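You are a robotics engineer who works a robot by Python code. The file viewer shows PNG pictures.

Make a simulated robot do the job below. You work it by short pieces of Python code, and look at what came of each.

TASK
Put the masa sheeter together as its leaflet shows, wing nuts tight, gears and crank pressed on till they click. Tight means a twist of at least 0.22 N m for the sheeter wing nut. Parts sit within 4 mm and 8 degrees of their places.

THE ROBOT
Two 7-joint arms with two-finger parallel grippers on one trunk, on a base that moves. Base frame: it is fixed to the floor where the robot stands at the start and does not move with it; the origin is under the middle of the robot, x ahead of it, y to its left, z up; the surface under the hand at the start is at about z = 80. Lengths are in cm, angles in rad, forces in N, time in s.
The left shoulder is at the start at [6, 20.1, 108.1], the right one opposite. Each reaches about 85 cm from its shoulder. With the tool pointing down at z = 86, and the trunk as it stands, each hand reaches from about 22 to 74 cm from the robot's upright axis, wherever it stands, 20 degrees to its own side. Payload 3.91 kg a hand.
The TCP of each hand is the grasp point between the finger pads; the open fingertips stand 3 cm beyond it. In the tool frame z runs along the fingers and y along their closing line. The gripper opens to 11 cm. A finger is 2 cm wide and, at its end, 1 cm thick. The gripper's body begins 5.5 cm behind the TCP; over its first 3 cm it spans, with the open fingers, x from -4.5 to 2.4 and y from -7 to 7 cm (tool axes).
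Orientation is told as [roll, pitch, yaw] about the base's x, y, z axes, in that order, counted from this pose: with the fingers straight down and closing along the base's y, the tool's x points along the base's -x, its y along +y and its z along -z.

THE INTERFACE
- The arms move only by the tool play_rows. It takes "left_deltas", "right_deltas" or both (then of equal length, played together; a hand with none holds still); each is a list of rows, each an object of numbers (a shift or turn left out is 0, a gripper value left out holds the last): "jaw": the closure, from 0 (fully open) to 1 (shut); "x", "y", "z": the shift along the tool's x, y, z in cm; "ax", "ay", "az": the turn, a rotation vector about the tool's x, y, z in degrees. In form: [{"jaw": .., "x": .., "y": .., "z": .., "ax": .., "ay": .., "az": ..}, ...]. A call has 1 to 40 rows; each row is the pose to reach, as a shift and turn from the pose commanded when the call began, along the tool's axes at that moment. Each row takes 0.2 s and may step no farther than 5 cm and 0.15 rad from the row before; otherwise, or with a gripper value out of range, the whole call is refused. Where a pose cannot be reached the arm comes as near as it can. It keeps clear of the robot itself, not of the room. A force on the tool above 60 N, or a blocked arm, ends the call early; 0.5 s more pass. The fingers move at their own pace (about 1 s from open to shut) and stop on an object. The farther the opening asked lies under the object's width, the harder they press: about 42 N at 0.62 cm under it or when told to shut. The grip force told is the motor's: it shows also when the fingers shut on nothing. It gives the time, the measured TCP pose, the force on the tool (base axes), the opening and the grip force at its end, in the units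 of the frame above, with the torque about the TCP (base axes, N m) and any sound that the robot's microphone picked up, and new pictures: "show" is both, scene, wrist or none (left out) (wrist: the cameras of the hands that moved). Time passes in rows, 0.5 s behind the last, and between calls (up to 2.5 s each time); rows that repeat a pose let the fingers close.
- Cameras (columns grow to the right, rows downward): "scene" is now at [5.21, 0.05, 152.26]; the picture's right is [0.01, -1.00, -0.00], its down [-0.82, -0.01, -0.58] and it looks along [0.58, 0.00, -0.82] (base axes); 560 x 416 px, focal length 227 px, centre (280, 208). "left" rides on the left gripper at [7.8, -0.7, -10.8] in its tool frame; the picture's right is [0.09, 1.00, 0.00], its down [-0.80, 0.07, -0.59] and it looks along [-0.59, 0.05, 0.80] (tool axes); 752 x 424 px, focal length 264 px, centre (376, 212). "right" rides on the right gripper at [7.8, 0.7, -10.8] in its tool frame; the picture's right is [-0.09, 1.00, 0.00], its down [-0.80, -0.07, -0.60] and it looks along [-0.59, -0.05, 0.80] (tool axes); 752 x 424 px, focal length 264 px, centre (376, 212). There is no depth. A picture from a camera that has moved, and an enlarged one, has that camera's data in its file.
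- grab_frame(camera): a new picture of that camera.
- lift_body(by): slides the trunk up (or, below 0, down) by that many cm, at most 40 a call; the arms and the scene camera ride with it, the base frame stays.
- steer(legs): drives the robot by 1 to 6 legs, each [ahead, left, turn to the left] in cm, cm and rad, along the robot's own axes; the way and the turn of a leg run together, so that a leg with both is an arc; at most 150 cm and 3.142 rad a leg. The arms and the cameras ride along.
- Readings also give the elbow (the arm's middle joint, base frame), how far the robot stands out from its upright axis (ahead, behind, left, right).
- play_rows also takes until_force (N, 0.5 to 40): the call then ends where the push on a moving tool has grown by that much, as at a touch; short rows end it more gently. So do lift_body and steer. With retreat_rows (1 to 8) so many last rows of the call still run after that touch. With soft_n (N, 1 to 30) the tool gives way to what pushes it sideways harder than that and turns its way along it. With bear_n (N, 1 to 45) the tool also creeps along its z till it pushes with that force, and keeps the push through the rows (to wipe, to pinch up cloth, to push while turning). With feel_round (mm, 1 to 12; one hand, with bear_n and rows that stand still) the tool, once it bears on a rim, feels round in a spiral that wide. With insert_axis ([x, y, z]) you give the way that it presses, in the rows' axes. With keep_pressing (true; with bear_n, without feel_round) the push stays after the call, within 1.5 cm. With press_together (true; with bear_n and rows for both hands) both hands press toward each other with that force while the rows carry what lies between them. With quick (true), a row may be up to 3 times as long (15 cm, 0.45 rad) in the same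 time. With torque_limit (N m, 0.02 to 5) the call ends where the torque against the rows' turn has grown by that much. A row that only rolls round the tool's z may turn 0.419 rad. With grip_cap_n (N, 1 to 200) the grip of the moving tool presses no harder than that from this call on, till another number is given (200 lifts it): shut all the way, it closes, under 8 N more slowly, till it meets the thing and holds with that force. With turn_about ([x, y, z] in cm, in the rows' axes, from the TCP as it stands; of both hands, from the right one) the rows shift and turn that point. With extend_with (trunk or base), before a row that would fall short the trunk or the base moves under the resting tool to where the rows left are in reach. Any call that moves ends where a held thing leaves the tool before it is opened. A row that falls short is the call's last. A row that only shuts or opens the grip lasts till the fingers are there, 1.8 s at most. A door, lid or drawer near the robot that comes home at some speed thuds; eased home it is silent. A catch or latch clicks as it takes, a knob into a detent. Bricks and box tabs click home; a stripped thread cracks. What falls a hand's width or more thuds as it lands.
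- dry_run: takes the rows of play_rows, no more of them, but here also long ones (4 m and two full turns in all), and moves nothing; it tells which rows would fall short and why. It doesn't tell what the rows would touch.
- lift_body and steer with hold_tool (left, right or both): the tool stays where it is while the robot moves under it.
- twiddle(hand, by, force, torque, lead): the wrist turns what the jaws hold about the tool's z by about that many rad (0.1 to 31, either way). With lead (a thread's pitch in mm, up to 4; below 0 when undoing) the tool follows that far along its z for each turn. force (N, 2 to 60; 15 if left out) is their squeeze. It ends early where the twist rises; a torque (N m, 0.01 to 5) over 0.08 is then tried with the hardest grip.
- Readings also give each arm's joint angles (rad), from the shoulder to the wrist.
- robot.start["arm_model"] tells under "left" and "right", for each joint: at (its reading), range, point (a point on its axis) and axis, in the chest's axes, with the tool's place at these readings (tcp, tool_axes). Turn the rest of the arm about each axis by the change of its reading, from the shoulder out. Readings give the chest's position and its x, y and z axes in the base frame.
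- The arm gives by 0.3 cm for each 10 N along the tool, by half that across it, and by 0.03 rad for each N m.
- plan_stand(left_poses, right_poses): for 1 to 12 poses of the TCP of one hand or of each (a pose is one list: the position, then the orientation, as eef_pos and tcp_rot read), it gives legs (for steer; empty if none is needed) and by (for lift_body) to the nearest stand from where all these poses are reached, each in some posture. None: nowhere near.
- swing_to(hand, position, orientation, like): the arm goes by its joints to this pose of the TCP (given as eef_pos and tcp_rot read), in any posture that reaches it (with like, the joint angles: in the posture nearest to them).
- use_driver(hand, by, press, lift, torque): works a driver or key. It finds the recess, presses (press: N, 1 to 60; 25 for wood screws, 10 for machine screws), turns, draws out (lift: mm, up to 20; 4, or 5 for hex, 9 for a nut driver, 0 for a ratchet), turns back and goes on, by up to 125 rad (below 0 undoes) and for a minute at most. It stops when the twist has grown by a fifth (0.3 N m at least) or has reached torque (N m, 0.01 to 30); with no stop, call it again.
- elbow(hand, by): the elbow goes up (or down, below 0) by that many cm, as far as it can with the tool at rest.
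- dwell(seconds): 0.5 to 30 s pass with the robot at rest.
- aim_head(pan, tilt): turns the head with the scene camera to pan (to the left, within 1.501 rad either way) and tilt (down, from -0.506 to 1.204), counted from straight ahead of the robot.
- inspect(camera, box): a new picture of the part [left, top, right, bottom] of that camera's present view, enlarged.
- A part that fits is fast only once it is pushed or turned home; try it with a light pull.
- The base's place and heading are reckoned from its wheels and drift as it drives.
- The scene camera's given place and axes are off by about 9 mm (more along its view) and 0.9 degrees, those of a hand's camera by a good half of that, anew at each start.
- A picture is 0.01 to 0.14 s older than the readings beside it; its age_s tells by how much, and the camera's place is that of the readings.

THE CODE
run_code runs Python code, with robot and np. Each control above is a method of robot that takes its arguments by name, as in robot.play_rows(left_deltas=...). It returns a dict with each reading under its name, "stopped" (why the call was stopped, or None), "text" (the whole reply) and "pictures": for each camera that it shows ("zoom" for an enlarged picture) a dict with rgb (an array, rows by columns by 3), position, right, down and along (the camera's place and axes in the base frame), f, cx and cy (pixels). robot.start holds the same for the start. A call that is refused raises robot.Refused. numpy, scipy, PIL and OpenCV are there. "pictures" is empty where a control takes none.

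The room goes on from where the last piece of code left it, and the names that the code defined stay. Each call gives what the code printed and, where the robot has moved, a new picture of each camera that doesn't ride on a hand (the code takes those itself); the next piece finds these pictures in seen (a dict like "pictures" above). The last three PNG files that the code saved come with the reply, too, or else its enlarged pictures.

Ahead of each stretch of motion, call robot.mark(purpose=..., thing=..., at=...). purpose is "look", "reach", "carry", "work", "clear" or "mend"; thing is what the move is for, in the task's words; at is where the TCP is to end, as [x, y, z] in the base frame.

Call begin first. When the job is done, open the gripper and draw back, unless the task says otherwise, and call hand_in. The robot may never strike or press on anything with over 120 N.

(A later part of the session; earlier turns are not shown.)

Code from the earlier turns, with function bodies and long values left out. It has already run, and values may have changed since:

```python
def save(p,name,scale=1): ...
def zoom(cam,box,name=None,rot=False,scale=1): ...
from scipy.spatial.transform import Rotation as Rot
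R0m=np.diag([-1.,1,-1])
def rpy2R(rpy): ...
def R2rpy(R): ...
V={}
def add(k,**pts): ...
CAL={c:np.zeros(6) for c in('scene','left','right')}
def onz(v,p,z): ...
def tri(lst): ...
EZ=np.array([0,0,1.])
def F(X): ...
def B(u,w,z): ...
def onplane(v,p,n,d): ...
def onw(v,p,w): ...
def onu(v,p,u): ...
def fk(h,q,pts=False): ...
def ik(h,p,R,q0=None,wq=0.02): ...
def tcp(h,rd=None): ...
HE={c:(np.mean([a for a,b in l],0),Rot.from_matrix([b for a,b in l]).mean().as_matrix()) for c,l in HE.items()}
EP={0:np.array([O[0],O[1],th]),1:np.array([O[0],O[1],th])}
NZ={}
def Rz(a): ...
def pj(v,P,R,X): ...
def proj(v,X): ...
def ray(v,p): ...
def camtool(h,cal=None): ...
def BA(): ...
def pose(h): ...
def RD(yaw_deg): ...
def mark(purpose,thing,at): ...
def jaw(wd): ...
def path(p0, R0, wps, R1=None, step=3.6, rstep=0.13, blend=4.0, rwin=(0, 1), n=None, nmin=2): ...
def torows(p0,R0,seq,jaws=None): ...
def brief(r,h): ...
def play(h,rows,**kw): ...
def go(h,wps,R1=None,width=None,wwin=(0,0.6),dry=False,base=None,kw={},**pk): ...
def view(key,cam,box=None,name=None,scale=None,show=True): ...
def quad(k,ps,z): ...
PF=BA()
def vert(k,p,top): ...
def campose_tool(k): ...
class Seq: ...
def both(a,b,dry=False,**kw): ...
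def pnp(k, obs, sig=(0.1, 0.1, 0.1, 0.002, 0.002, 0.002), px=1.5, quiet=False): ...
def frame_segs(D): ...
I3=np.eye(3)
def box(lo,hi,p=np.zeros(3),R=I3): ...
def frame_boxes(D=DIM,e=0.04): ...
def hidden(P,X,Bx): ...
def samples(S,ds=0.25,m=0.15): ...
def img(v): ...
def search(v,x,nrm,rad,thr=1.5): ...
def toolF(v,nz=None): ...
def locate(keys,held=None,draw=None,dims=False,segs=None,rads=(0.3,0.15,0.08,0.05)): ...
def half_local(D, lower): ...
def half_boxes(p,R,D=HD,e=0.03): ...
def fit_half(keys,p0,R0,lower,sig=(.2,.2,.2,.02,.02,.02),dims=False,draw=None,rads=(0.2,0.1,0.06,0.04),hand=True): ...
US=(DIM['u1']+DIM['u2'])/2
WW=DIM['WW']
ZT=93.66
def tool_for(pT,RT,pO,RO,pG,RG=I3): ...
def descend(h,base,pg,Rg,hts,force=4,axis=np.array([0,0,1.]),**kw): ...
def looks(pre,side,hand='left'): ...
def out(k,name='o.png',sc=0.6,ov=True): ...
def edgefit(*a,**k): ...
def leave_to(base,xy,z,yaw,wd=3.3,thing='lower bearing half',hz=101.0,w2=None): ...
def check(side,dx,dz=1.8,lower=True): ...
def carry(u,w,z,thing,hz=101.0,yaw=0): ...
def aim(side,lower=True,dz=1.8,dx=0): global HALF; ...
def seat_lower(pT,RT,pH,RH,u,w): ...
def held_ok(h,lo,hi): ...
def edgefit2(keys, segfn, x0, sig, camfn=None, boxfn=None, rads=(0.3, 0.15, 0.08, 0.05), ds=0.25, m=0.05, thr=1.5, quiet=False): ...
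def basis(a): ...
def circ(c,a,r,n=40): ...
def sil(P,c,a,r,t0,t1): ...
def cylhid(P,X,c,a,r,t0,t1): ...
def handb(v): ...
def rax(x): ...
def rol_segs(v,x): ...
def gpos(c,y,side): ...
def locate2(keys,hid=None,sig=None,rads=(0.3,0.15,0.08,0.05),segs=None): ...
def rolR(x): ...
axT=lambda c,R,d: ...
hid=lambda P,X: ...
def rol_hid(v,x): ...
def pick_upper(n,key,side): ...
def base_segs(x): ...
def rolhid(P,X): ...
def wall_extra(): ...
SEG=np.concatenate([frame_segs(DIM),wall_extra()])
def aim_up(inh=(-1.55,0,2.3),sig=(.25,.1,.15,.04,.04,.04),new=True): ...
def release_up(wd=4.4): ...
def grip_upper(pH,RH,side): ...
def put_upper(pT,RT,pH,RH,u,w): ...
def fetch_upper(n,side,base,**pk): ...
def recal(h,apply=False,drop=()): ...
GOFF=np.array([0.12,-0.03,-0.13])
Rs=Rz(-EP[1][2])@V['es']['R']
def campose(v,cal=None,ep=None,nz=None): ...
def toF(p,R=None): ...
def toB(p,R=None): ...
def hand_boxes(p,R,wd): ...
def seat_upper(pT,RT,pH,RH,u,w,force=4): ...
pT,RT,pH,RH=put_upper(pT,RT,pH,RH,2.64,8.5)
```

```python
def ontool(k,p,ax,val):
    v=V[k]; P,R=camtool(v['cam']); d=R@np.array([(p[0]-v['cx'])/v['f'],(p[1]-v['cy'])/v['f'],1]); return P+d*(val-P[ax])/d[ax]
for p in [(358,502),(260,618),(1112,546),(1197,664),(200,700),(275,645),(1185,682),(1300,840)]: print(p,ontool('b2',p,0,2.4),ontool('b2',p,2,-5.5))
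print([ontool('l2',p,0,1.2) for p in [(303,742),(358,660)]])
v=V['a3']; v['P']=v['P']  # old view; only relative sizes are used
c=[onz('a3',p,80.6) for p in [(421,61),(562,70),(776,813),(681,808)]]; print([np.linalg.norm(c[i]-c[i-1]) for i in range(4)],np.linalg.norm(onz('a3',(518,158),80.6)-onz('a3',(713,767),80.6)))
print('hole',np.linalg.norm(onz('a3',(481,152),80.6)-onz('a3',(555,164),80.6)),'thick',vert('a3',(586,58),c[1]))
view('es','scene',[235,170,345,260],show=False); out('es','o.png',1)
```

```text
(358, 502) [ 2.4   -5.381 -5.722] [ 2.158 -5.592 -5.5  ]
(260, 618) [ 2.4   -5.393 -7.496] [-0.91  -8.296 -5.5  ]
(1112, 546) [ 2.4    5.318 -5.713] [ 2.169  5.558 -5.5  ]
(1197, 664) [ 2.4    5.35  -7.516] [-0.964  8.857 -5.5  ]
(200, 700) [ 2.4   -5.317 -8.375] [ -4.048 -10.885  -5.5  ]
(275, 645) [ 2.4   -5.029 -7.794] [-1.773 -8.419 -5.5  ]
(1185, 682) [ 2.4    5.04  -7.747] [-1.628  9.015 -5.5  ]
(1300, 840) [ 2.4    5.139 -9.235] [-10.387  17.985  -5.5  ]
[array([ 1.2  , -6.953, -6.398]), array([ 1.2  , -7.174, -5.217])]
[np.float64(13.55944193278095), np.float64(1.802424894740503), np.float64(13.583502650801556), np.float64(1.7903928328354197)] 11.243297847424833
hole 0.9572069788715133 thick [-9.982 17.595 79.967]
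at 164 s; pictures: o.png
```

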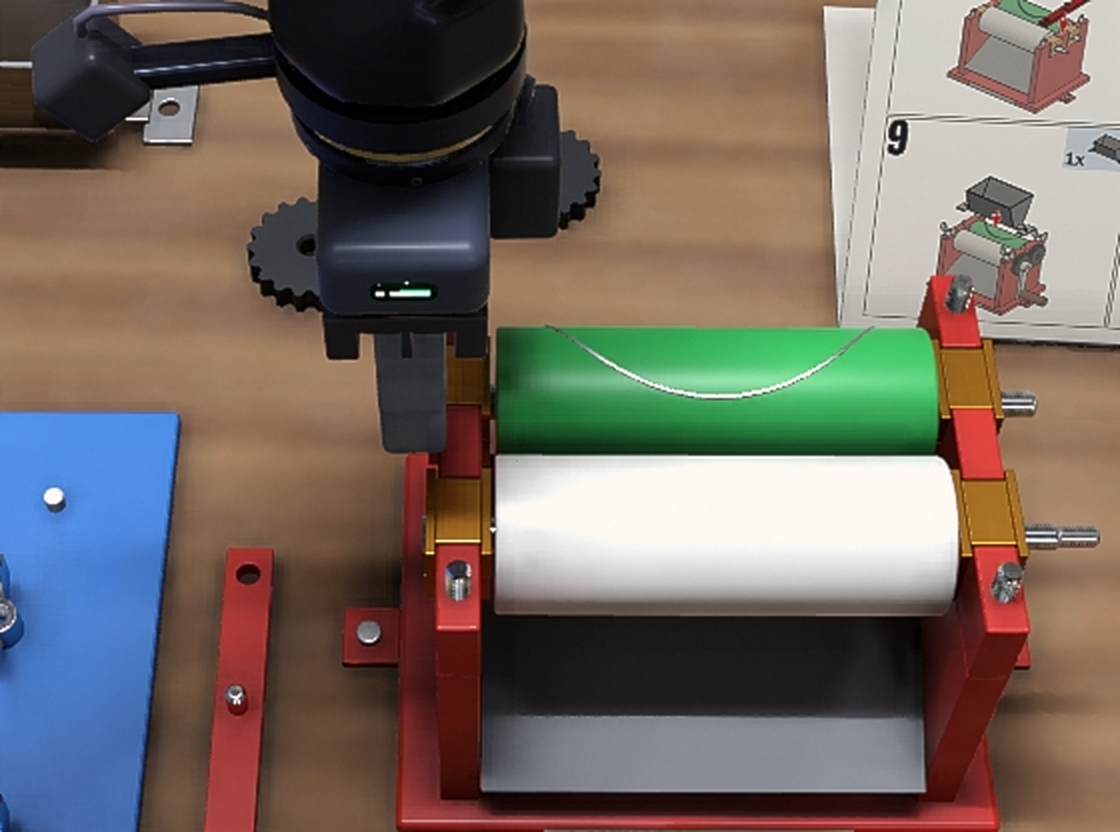

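```python
BD=dict(L=6.785,Wd=0.9,T=0.62,hs=5.625,hr=0.475)
def bar_local(D=BD):
    L,Wd,T,hs,hr=[D[k] for k in('L','Wd','T','hs','hr')]; c=[(-L,-Wd),(L,-Wd),(L,Wd),(-L,Wd)]; S=[]
    for i in range(4): S.append((c[i]+(0,),c[(i+1)%4]+(0,)))
    return np.concatenate([np.array(S,float)]+[circ(np.array([s*hs,0,0]),EZ,hr,20) for s in(-1,1)])
def fit_bar(keys,p0,R0,sig,rads=(.35,.2,.1,.05),dims=False):
    dn=['L','Wd','hr'] if dims else []
    pr=lambda x:(p0+x[:3],Rot.from_rotvec(x[3:6]).as_matrix()@R0)
    def sf(v,x): p,R=pr(x); return bar_local({**BD,**dict(zip(dn,x[6:]))})@R.T+p
    def bx(v,x): return handb(v)+[box((-.4,-.4,0.02),(.4,.4,1.2),*pr(x))]
    x=edgefit2(keys,sf,np.r_[np.zeros(6),[BD[n] for n in dn]],np.r_[sig,[.03]*len(dn)],None,bx,rads=rads,ds=.15,m=.05); BD.update(dict(zip(dn,x[6:])))
    p,R=pr(x); print('bar',p,Rot.from_matrix(R).as_euler('xyz',degrees=True).round(2)); return p,R
s=Seq('left',(pT,RT)); mark('reach','bar',[-3.2,16.72,83.2])
s.to([s.p+[0,0,4],[-3.2,17.5,100],[-3.2,16.9,86.5]],RD(0),blend=[2.5,4.5],rwin=(0.12,0.62),rstep=.145,width=3.0,w0=.3)
for p,R in s.seq[::2]: print(p.round(1),np.degrees(R2rpy(R)[2]).round())
s.run(); view('h','left',[215,30,535,210],scale=2,show=False)
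pB,RB=fit_bar(['h'],np.array([-3.19,16.71,80.58]),I3,[.2,.2,.12,.002,.002,.02],dims=True); out('h','o.png',.7); print(toolF(V['h'])[0])
```

```text
[ 2.7 10.1 96.8] -89.0
[ 2.7 10.1 97.4] -89.0
[ 2.6 10.1 98.7] -86.0
[  2.1  10.7 100.2] -75.0
[  0.8  12.4 100.5] -59.0
[ -0.6  14.2 100.3] -42.0
[-1.9 15.9 99.7] -26.0
[-2.9 17.  98.1] -10.0
[-3.2 17.3 95.9] -1.0
[-3.2 17.2 93.6] -0.0
[-3.2 17.1 91.4] -0.0
[-3.2 17.  89.3] -0.0
[-3.2 17.  87.7] -0.0
[-3.2 16.9 86.8] -0.0
[-3.2 16.9 86.5] -0.0
t=170.5 left F=[-3.19 17.05 86.49] rpy=[0.1 0.1 0.1] w=2.94 g=0.1 f=[-0.5 -0.5  0.7] m=[-0.   -0.01  0.01] q=[-0.386, 0.77, -0.133, 1.988, -0.489, 0.543, 0.74] stop=None ["left joints allow a turn about the tool's z of: [4.363, -3.665]"]
edgefit n 177 inl 0.89 med 1.29 [-0.02   0.016 -0.009  0.    -0.    -0.002  6.776  0.894  0.494]
bar [-3.21  16.726 80.571] [ 0.   -0.02 -0.1 ]
[-3.232 16.946 86.487]
at 171 s; pictures: scene, o.png
```

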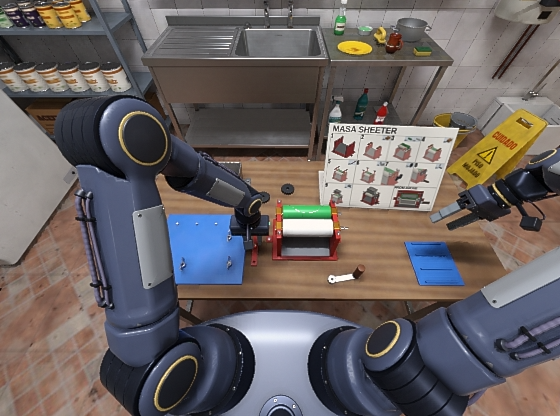

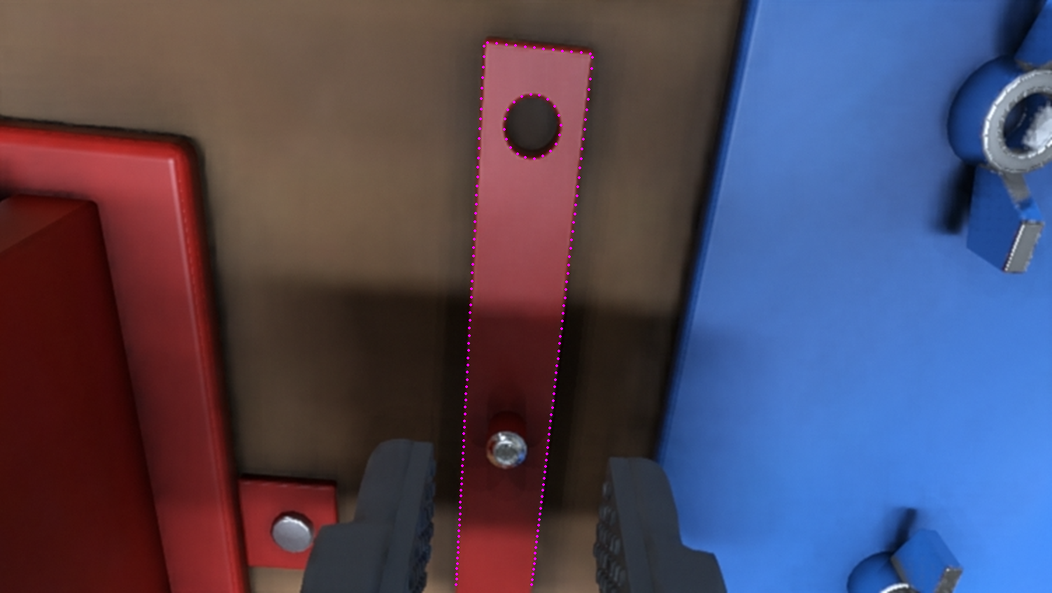

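```python
def grip_bar(pB,RB,key):
    y=np.degrees(np.arctan2(RB[1,0],RB[0,0])); z=pB[2]+2.6
    Seq('left',toolF(V[key])).to([[pB[0],pB[1],z+1.5],[pB[0],pB[1],z]],RD(y),blend=1,n=5).grip(0).run(grip_cap_n=12); held_ok('left',1.6,1.95)
grip_bar(pB,RB,'h')
a=Seq('left'); mark('carry','bar',[0,-WW,97.2])
a.to([a.p+[0,0.3,18.5],[0,-WW,101.8],[0,-WW,98.7]],RD(0),blend=[3.5,2.8],step=3.0).run()
def aim_bar(side,inh=(0,0,2.6)):
    view('ca','left',[250,0,510,280],scale=2,show=False); view('cb','left',[440,0,752,270] if side<0 else [0,0,312,270],scale=2,show=False); view('cc','left',[300,10,470,130],scale=2,show=False)
    p0,R0=toolF(V['ca']); pB,RB=fit_bar(['ca','cc'],p0+R0@np.array(inh),R0@R0m,[.2,.05,.1,.01,.02,.01]); pb,Rb=R0.T@(pB-p0),R0.T@RB
    hb=[box((-6.9,-1.0,-.75),(6.9,1.0,.1),pB,RB),box((-.5,-.5,0),(.5,.5,1.3),pB,RB)]
    pT,RT=locate2(['ca','cb'],lambda P,X: rolhid(P,X)|hidden(P,X,hb),segs=SEG,sig=[.15]*3+[.002]*3)
    pB,RB=pT+RT@pb,RT@Rb; print('BAR',pB,Rot.from_matrix(RB).as_euler('xyz',degrees=True).round(2),'in hand',pb); return pT,RT,pB,RB
EXTRA=[box((u-1.68,w-1.12,90.6),(u+1.68,w+1.12,93.7)) for u in(-US,US) for w in(-WW,WW)]
pT,RT,pB,RB=aim_bar(-1); out('ca','o.png',.8); out('cb','o2.png',.6); out('cc','o3.png',.6)
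```

```text
t=173.2 left F=[-3.22 16.71 83.3 ] rpy=[ 0.1  0.1 -0.2] w=1.78 g=11.4 f=[0.1 0.1 1.6] m=[-0.08 -0.05 -0.02] q=[-0.386, 0.867, -0.162, 1.977, -0.511, 0.45, 0.759] stop=None ["left joints allow a turn about the tool's z of: [4.363, -3.665]"]
t=177.8 left F=[ 0.03 -8.39 98.48] rpy=[ 0.1  0.1 -0.2] w=1.76 g=11.8 f=[ 0.3  0.5 -1.3] m=[-0.   -0.01 -0.04] q=[-0.771, 1.016, 0.03, 1.237, -0.295, 1.159, 0.953] stop=None ["left joints allow a turn about the tool's z of: [4.363, -2.793]"]
edgefit n 238 inl 0.96 med 0.85 [ 0.093  0.01  -0.106 -0.001 -0.001 -0.002]
bar [ 0.008 -8.506 95.812] [-0.08 -0.07 -0.22]
edgefit n 196 inl 0.92 med 0.88 [0.148 0.058 0.014 0.    0.    0.   ]
tool [ 0.061 -8.45  98.531] [ 0.02  0.03 -0.12] reading [ 0.032 -8.388 98.48 ]
BAR [ 0.153 -8.439 95.825] [-0.06 -0.05 -0.2 ] in hand [-0.093  0.01   2.706]
at 178 s; pictures: scene, o.png, o2.png, o3.png
```

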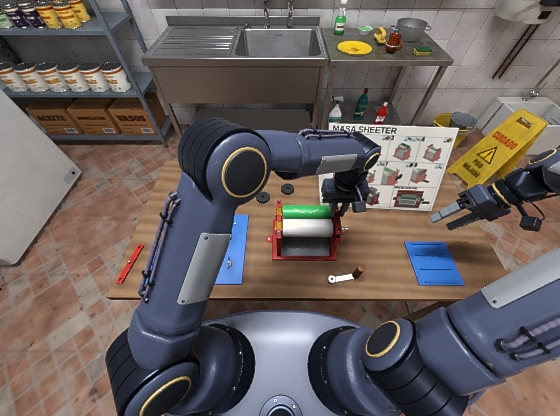

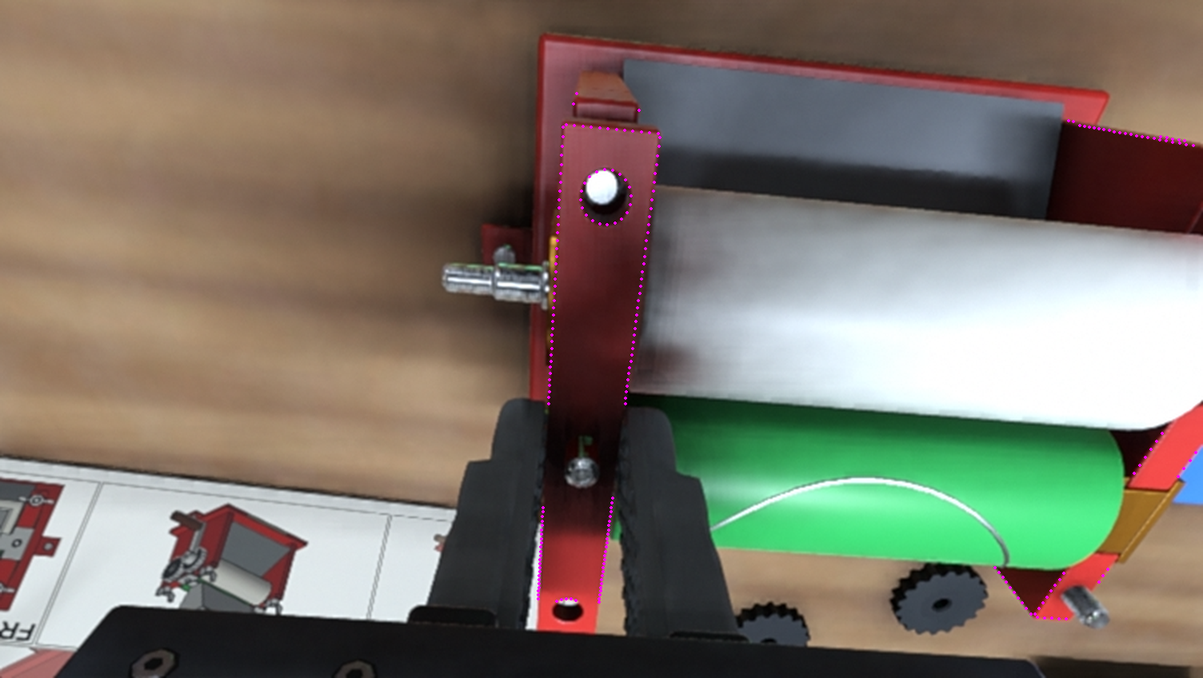

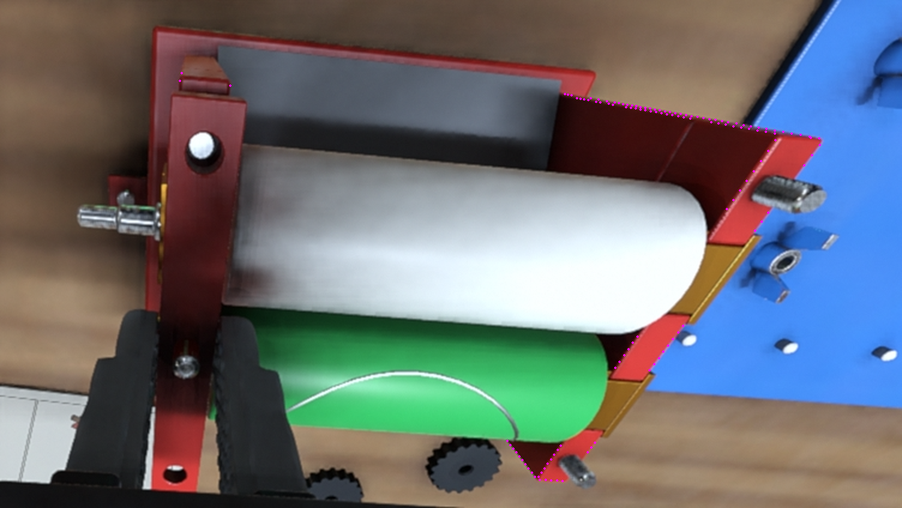

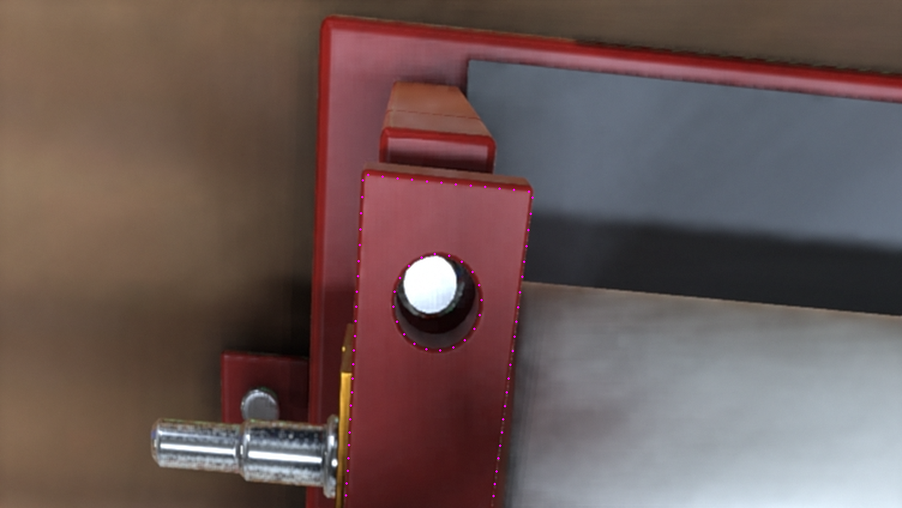

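```python
st=onz('cc',(430/.6,284/.6),95.0); ho=pB+RB@np.array([-BD['hs'],0,0]); print('stud',st,'hole',ho,'far hole',pB+RB@np.array([BD['hs'],0,0]))
print([onz('cb',(a/.6,b/.6),95.0) for a,b in [(808,198),(584,477)]])
def seat_bar(pT,RT,pB,RB,u,w):
    dep=3.06-(RT.T@(pB-pT))[2]; zt=94.2+dep
    pg,Rg=tool_for(pT,RT,pB,RB,[u,w,zt]); h0=pB[2]-zt; mark('carry','bar',pg)
    hs=[h0-0.03,h0-0.08]+[z for z in[1.45,1.25,1.1,0.97,0.85,0.7,0.5,0.3,0.12,0] if z<h0-.15]
    return descend('left',(pT,RT),pg,Rg,hs,force=5)
if np.linalg.norm(st[:2]-[-5.63,-WW])<0.08:
    r=seat_bar(pT,RT,pB,RB,0.0,-WW); pT,RT,pB,RB=aim_bar(-1,tuple(RT.T@(pB-pT))); out('ca','o.png',.7)
view('er','right',[440,70,600,170],scale=2,show=False); out('er','o3.png',.6)
```

```text
stud [-5.528 -8.5   95.   ] hole [-5.472 -8.419 95.819] far hole [ 5.778 -8.459 95.83 ]
[array([-5.625,  8.402, 95.   ]), array([ 5.341,  8.211, 95.   ])]
at 178 s; pictures: o3.png
```

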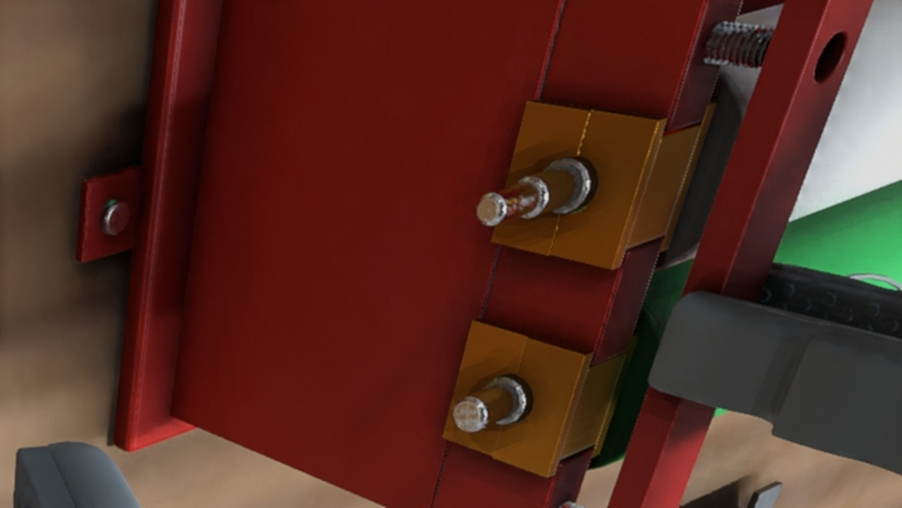

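```python
inh=tuple(RT.T@(pB-pT))
r=seat_bar(pT,RT,pB,RB,0.085,-WW-0.01); pT,RT,pB,RB=aim_bar(-1,inh); out('ca','o.png',.7)
view('er','right',[440,70,600,170],scale=2,show=False); out('er','o3.png',.6)
```

```text
t=180.2 left F=[-0.1  -8.53 97.25] rpy=[0.2 0.1 0.3] w=1.76 g=11.1 f=[-1.6  0.5 -0.9] m=[0.04 0.01 0.  ] q=[-0.759, 1.033, 0.045, 1.248, -0.314, 1.134, 0.976] stop=None ["left joints allow a turn about the tool's z of: [4.363, -2.793]"]
edgefit n 232 inl 0.9 med 0.82 [-0.005  0.001  0.048 -0.    -0.007 -0.002]
bar [-0.064 -8.475 94.648] [ 0.14 -0.36  0.24]
edgefit n 170 inl 0.94 med 0.56 [ 0.133 -0.078 -0.01   0.001 -0.    -0.   ]
tool [-0.015 -8.566 97.297] [0.19 0.04 0.36] reading [-0.101 -8.527 97.25 ]
BAR [ 0.071 -8.546 94.639] [ 0.17 -0.36  0.23] in hand [-0.088  0.011  2.658]
at 180 s; pictures: scene, o.png, o3.png
```

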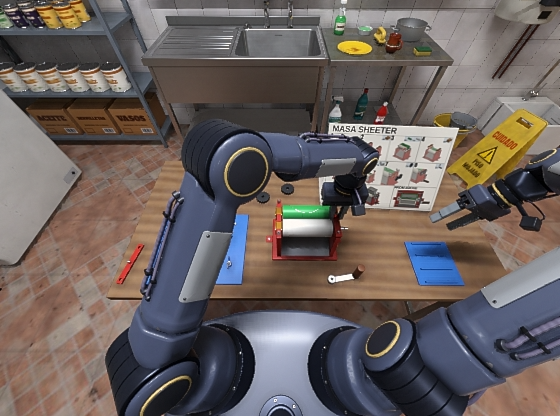

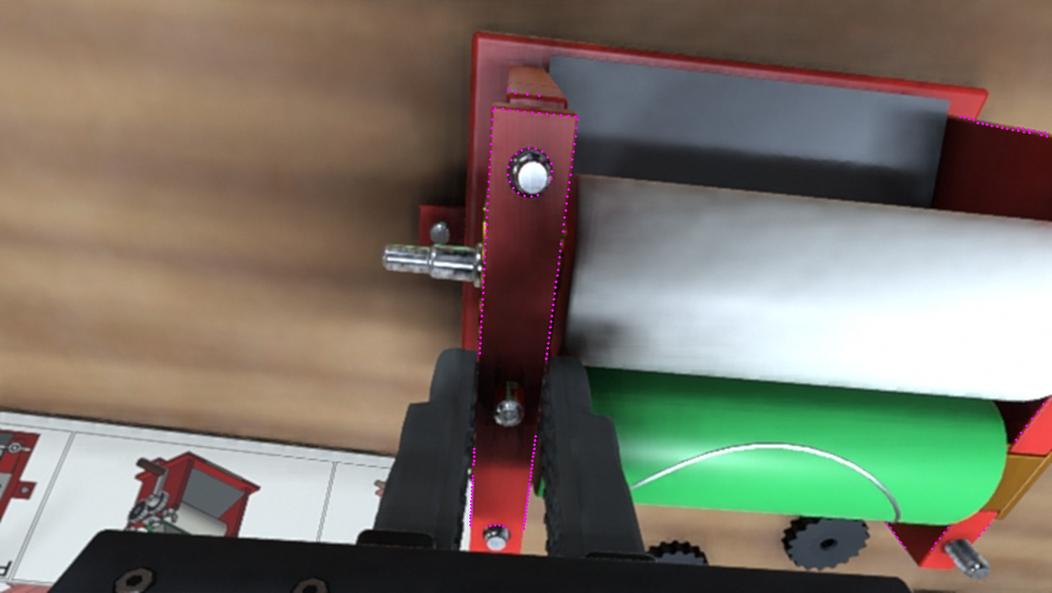

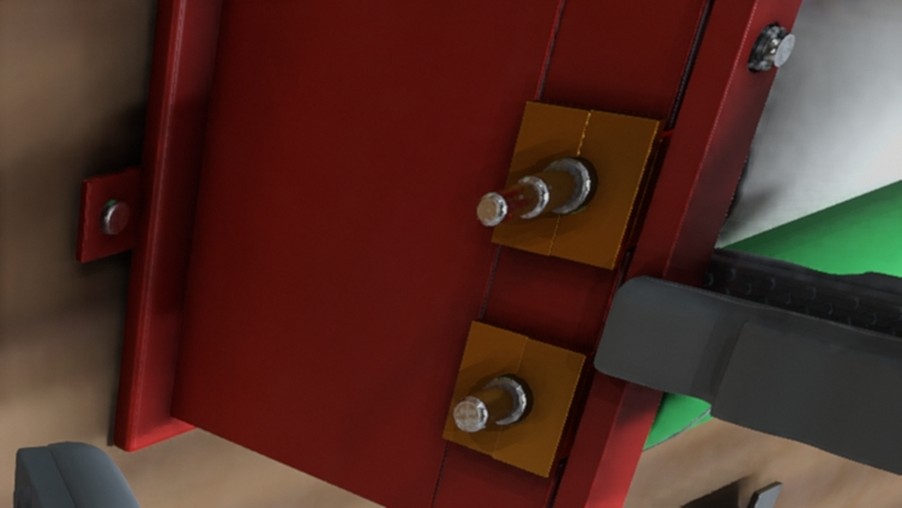

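```python
print(PF['b2F'],PF['b2P'])
s=leave_to((pT,RT),[-9.19,57.25],86.5,-10.8,wd=3.0,thing='bar',hz=101.5); s.run()
view('h','left',[215,30,535,210],scale=2,show=False)
pB,RB=fit_bar(['h'],np.array([-9.19,57.25,80.58]),Rz(np.radians(-10.8)),[.3,.3,.12,.002,.002,.03],rads=(.5,.3,.15,.08,.05)); out('h','o.png',.6); print(toolF(V['h'])[0])
view('er','right',[440,70,600,170],scale=2,show=False); out('er','o3.png',.6)
```

```text
[-3.671 56.192 80.556] [-9.186 57.247 81.493]
t=187.4 left F=[-9.1  57.33 86.22] rpy=[ -0.3  -0.2 -10.9] w=2.95 g=0.1 f=[ 0.1 -0.5  0.2] m=[-0.01 -0.02  0.02] q=[0.597, 0.508, -0.264, 1.799, -0.183, 0.6, -0.855] stop=None ["left joints allow a turn about the tool's z of: [2.793, -4.887]"]
edgefit n 177 inl 0.94 med 0.72 [-0.052 -0.123  0.089 -0.    -0.     0.02 ]
bar [-9.242 57.127 80.669] [ 0.   -0.02 -9.65]
[-9.122 57.252 86.252]
at 187 s; pictures: scene, o.png, o3.png
```

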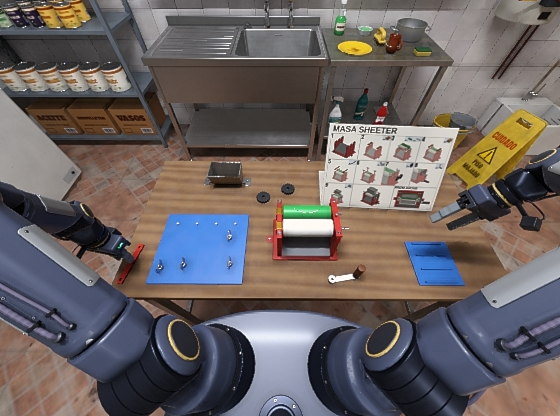

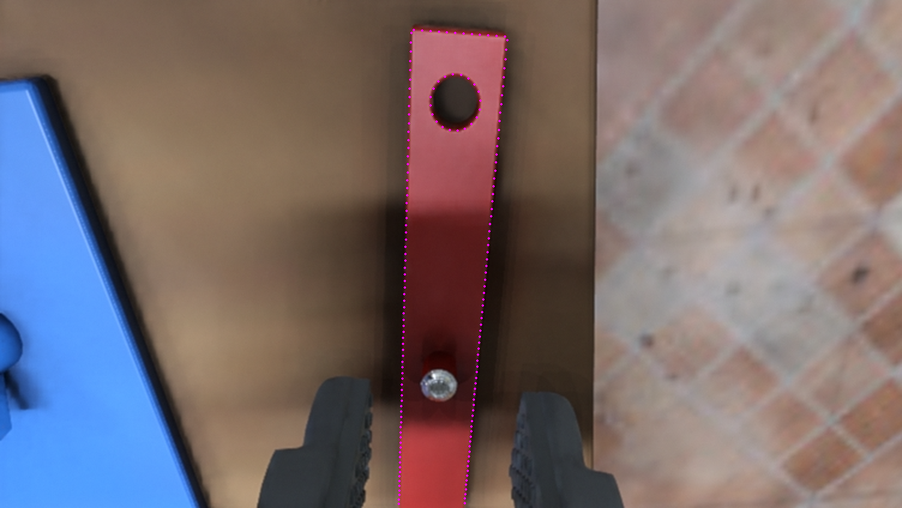

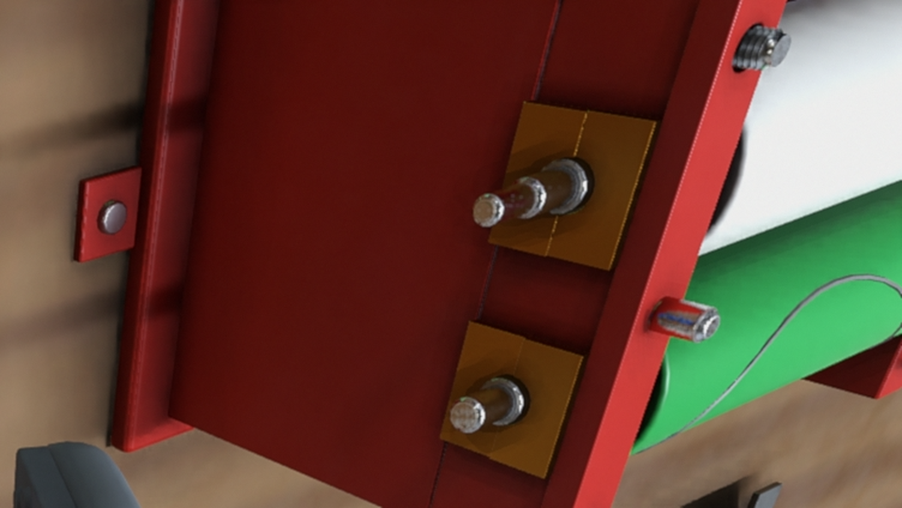

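```python
grip_bar(pB-np.array([0,0,0.04]),RB,'h')
carry(0,WW,98.8,'bar',hz=101.8)
EXTRA.append(box((-6.85,-WW-.97,93.6),(6.85,-WW+.97,94.3)))
pT,RT,pB,RB=aim_bar(1); out('ca','o.png',.7); out('cb','o2.png',.5); out('cc','o3.png',.6)
```

```text
t=190.1 left F=[-9.21 57.08 83.32] rpy=[ 0.2  0.2 -9.4] w=1.76 g=11.8 f=[-0.5 -0.6  0. ] m=[-0.04  0.02 -0.05] q=[0.599, 0.583, -0.278, 1.801, -0.183, 0.527, -0.82] stop=None ["left joints allow a turn about the tool's z of: [2.793, -4.887]"]
t=196.2 left F=[-0.23  8.43 98.95] rpy=[ 0.  -0.1 -0.1] w=1.76 g=11.0 f=[-0.2 -0.2 -0.7] m=[ 0.01 -0.01  0.01] q=[-0.522, 0.668, 0.014, 1.695, -0.374, 0.991, 0.78] stop=None ["left joints allow a turn about the tool's z of: [4.189, -3.316]"]
edgefit n 213 inl 0.92 med 0.55 [ 0.074 -0.027  0.039 -0.    -0.022 -0.004]
bar [-0.046  8.427 96.307] [-0.05 -1.48 -0.46]
edgefit n 103 inl 0.82 med 0.64 [ 0.2    0.006 -0.014  0.     0.013  0.002]
tool [-0.074  8.481 98.749] [-0.05  0.54 -0.09] reading [-0.229  8.434 98.95 ]
BAR [-0.024  8.452 96.187] [-0.06 -0.73 -0.34] in hand [-0.074 -0.027  2.561]
at 196 s; pictures: scene, o.png, o2.png, o3.png
```

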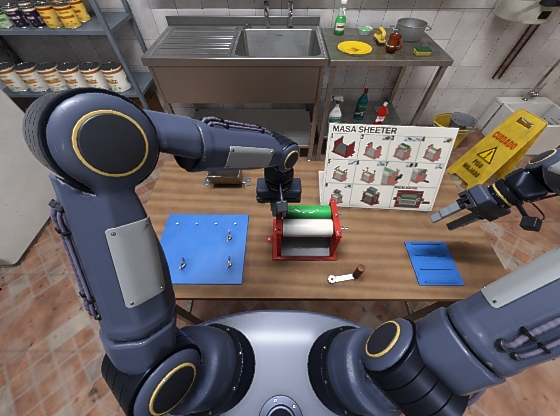

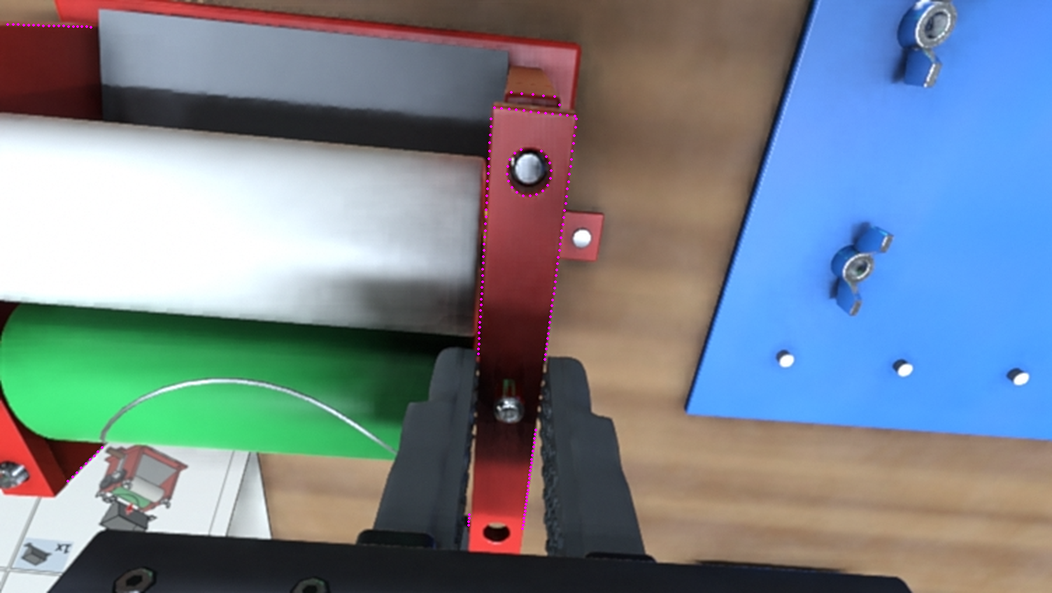

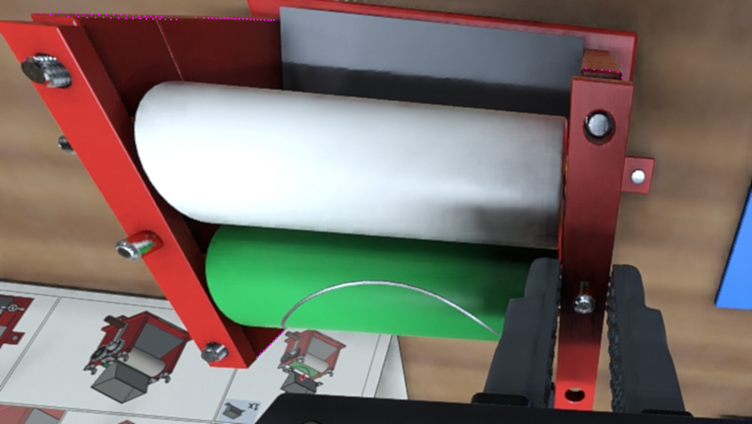

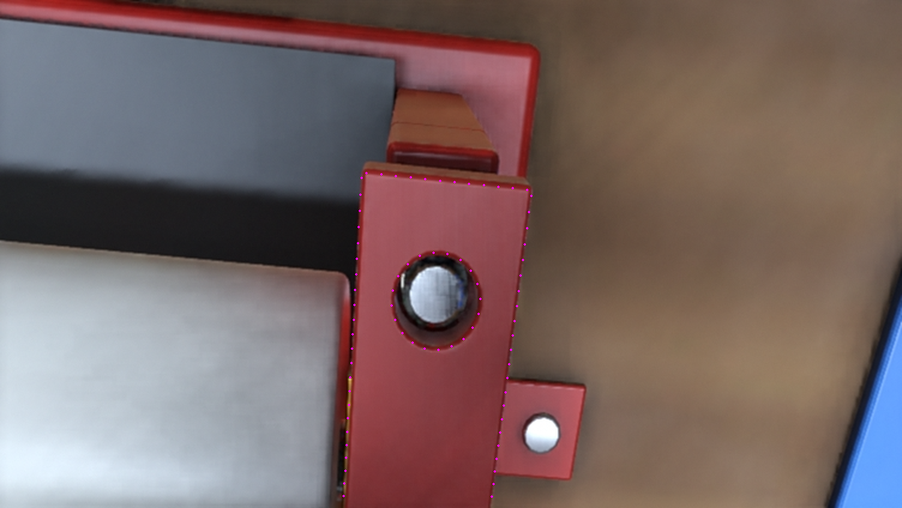

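```python
pb,Rb=RT.T@(pB-pT),RT.T@RB
ZST=94.95
obs=[('cc',np.array([-5.63,WW,ZST]),(438/.6,294/.6)),('cb',np.array([-5.63,-WW,ZST]),(35/.5,68/.5)),('cb',np.array([5.63,-WW,ZST]),(211/.5,355/.5)),('cc',PF['lug'],(541/.6,433/.6))]
obs+=[('ca',PF[n],(a/.7,b/.7)) for n,(a,b) in dict(p1=(786,359),p2=(905,369),p3=(1020,378),n1=(858,266),n2=(934,21)).items()]
pnp('ca',obs,sig=(.15,.15,.15,.002,.002,.002)); pT,RT=toolF(V['ca']); pB,RB=pT+RT@pb,RT@Rb
print(pT,np.degrees(R2rpy(RT)),pB,Rot.from_matrix(RB).as_euler('xyz',degrees=True),'stud',onz('cc',(438/.6,294/.6),ZST),'holes',pB+RB@np.array([-BD['hs'],0,0]),pB+RB@np.array([BD['hs'],0,0]))
```

```text
pnp [-0.066 -0.058 -0.059] [ 2.284 -1.612  1.582] res [-0.7 -5.7  1.3  5.8 -1.7  3.7  0.5 -1.4 -0.4  1.9 -1.3  0.  -0.8 -0.4  2.1  1.7  4.7  4.9]
[-0.178  8.436 98.823] [ 0.077 -0.302 -0.125] [-0.09   8.412 96.262] [ 0.077 -1.576 -0.376] stud [-5.594  8.504 94.95 ] holes [-5.713  8.449 96.107] [ 5.533  8.376 96.417]
at 196 s; pictures: none, as the robot has not moved
```

```python
pB=pT+RT@np.array([-0.09,-0.01,2.66]); RB=RT@R0m@Rot.from_euler('xyz',[0,-0.3,-0.2],degrees=True).as_matrix(); print(pB)
r=seat_bar(pT,RT,pB,RB,pB[0]+0.05,WW)
view('ca','left',[250,0,510,280],scale=2,show=False); out('ca','o.png',.7)
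```

```text
[-0.074  8.429 96.163]
t=199.2 left F=[-0.05  8.62 97.3 ] rpy=[0.1 0.3 0. ] w=1.76 g=11.5 f=[ 4.9 -0.4 -0.4] m=[-0.01 -0.12  0.03] q=[-0.513, 0.696, 0.007, 1.707, -0.377, 0.955, 0.782] stop=stopped in row 11 (left hand): the force on the tool changed by as much as was asked; the commanded pose now lies on the row's line, as far along as the tool got ["left joints allow a turn about the tool's z of: [4.363, -3.316]", "stopped in row 11 (left hand): the force on the tool changed by as much as was asked; the commanded pose now lies on the row's line, as far along as the tool got"]
at 199 s; pictures: scene, o.png
```

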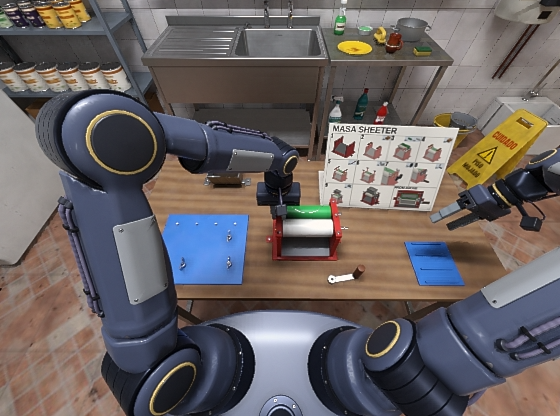

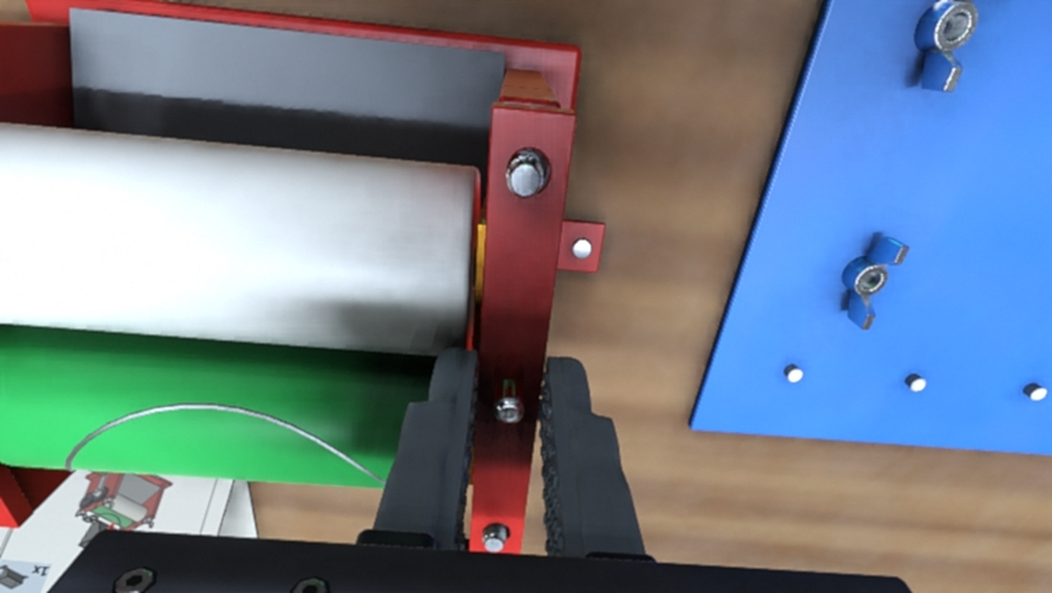

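```python
EXTRA.append(box((-6.85,WW-.97,93.6),(6.85,WW+.97,94.3)))
def ang(a,b): d=np.asarray(b)-np.asarray(a); return np.degrees(np.arctan2(d[1],d[0]))
nuts={'n2':ang(onz('a2',(253,128),83.0),onz('a2',(291,478),83.0)),'n3':ang(onz('a4',(510,152),83),onz('a4',(383,438),83)),'n4':ang(onz('a4',(1243,122),83),onz('a4',(1021,414),83)),'n1':ang(onz('f',(376,77),83),onz('f',(259,62),83))}
print(nuts); print('leaflet top',tri([('lf1',(105,0)),('l2',(318,762))]))
c=PF['n1']; y=nuts['n1']
s=Seq('left').grip(3.0); mark('reach','wing nut',[c[0],c[1],84.5])
s.to([[s.p[0],s.p[1],102],[c[0],c[1],100],[c[0],c[1],88]],RD(90+y),blend=[3,7],rwin=(0.15,0.9),rstep=.145,width=5.0,w0=.3); s.run()
view('n','left',[300,110,450,220],scale=2,show=False); out('n','o.png',.8)
view('es','scene',[255,190,355,264],show=False); out('es','o2.png',.8)
```

```text
{'n2': np.float64(1.5457428623566076), 'n3': np.float64(2.034097952017054), 'n4': np.float64(-0.4864608027991966), 'n1': np.float64(0.7373390988517909)}
leaflet top [ 29.358  -8.612 102.967]
t=204.2 left F=[-0.4  25.73 87.98] rpy=[ 0.5 -0.1 90.8] w=4.98 g=0.1 f=[ 0.1 -0.  -0.6] m=[ 0.01 -0.    0.  ] q=[-0.375, 0.705, -0.419, 1.937, -0.15, 0.574, 1.766] stop=None ["left joints allow a turn about the tool's z of: [5.585, -2.269]"]
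at 204 s; pictures: scene, o.png, o2.png
```

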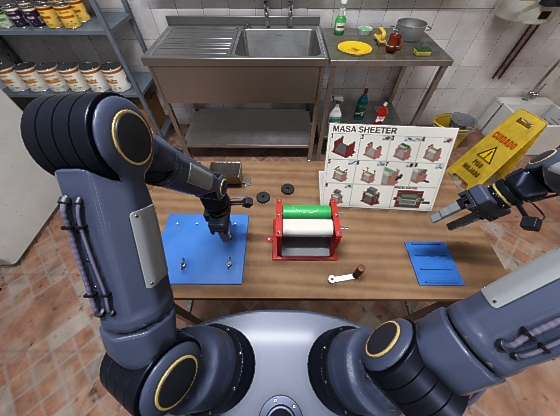

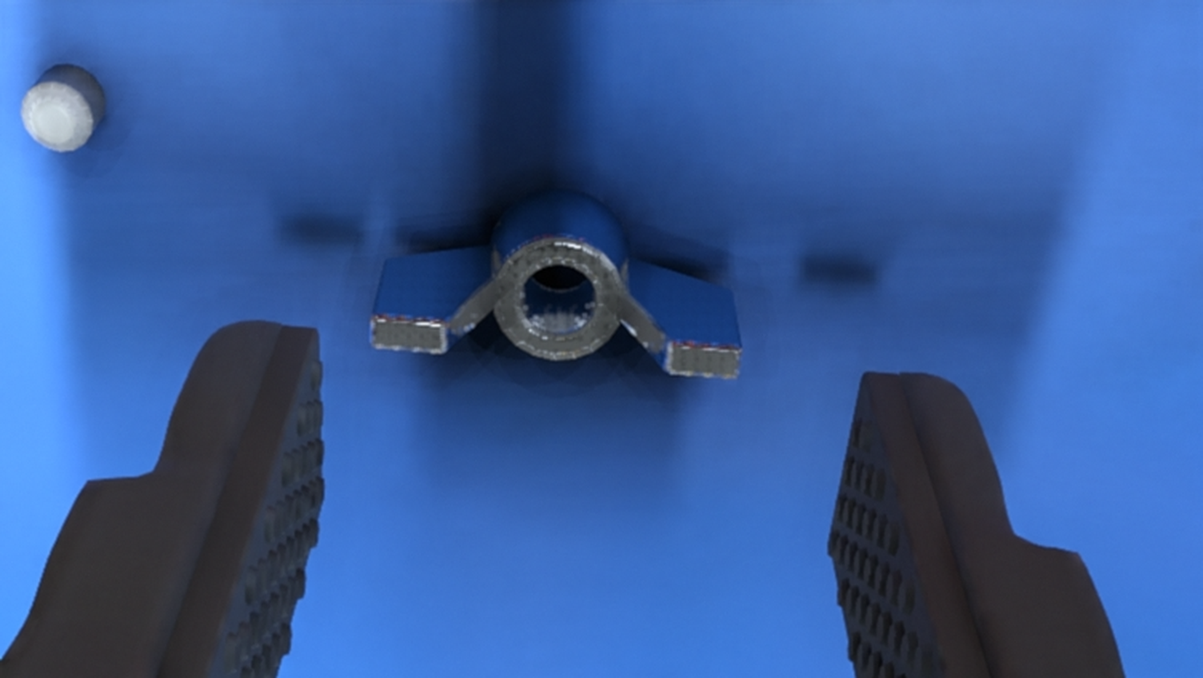

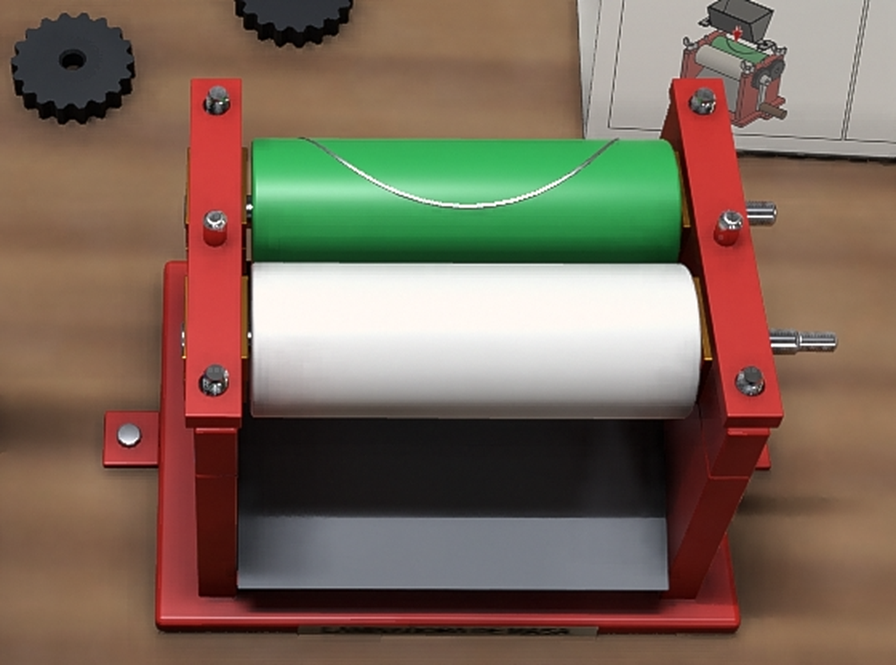

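```python
ND=dict(rb=0.74,rh=0.42,hb=1.2,x0=1.2,x1=1.97,t=0.17,hw=2.4)
def nut_local(D=ND):
    rb,rh,hb,x0,x1,t,hw=[D[k] for k in('rb','rh','hb','x0','x1','t','hw')]; S=[]
    for s in(-1,1):
        c=[(s*x0,-t),(s*x1,-t),(s*x1,t),(s*x0,t)]
        for i in range(4): S.append((c[i]+(hw,),c[(i+1)%4]+(hw,)))
        for y in(-t,t): S.append(((s*x1,y,hw),(s*x1,y,1.2)))
    ring=circ(np.array([0,0,hb]),EZ,rb,32); ring=ring[np.abs(ring.mean(1)[:,1])>0.3]
    bot=circ(np.array([0,0,0.02]),EZ,rb,32); bot=bot[np.abs(bot.mean(1)[:,1])>0.4]
    return np.concatenate([np.array(S,float),ring,bot,circ(np.array([0,0,hb]),EZ,rh,20)])
def nut_hid(p,R,D=ND):
    b=[box((D['x0']+.03,-D['t']+.03,1.0),(D['x1']-.03,D['t']-.03,D['hw']-.03),p,R),box((-D['x1']+.03,-D['t']+.03,1.0),(-D['x0']-.03,D['t']-.03,D['hw']-.03),p,R),box((-1.3,-.15,.3),(1.3,.15,1.1),p,R)]
    return lambda P,X: hidden(P,X,b)|cylhid(P,X,p,R[:,2],D['rb']-.04,0.04,D['hb']-.04)
def fit_nut(keys,p0,R0,sig,rads=(.3,.15,.08,.04),dims=False,gap=0.25):
    dn=list(ND) if dims else []
    pr=lambda x:(p0+x[:3],Rot.from_rotvec(x[3:6]).as_matrix()@R0); dd=lambda x:{**ND,**dict(zip(dn,x[6:]))}
    def sf(v,x): p,R=pr(x); return nut_local(dd(x))@R.T+p
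    def bx(v,x):
        nh=nut_hid(*pr(x),dd(x)); hb=hand_boxes(*toolF(v),v['rd'][v['cam']+'_gripper_width']+gap) if v['cam']!='scene' else []
        return lambda P,X: nh(P,X)|hidden(P,X,hb)
    x=edgefit2(keys,sf,np.r_[np.zeros(6),[ND[n] for n in dn]],np.r_[sig,[.05]*len(dn)],None,bx,rads=rads,ds=.08,m=.05); ND.update(dict(zip(dn,x[6:])))
    p,R=pr(x); print('nut',p,Rot.from_matrix(R).as_euler('xyz',degrees=True).round(2)); return p,R
n0=onz('n',(558/.8,298/.8),81.78); n0[2]=80.58
pN,RN=fit_nut(['n'],n0,Rz(np.radians(.7)),[.2,.2,.03,.002,.002,.03],dims=True,rads=(.12,.08,.05,.04)); print(ND,toolF(V['n'])[0]); out('n','o.png',.8)
```

```text
edgefit n 139 inl 0.98 med 0.27 [-0.008  0.013  0.002 -0.     0.    -0.017  0.76   0.423  1.228  1.178  1.99   0.18   2.431]
nut [-0.147 25.949 80.582] [-0.01  0.01 -0.25]
{'rb': np.float64(0.7603192773627869), 'rh': np.float64(0.4230605117386305), 'hb': np.float64(1.2281982001577072), 'x0': np.float64(1.178014030536898), 'x1': np.float64(1.9897906181473783), 't': np.float64(0.18043302164448996), 'hw': np.float64(2.430653575810964)} [-0.424 25.881 87.99 ]
at 204 s; pictures: o.png
```

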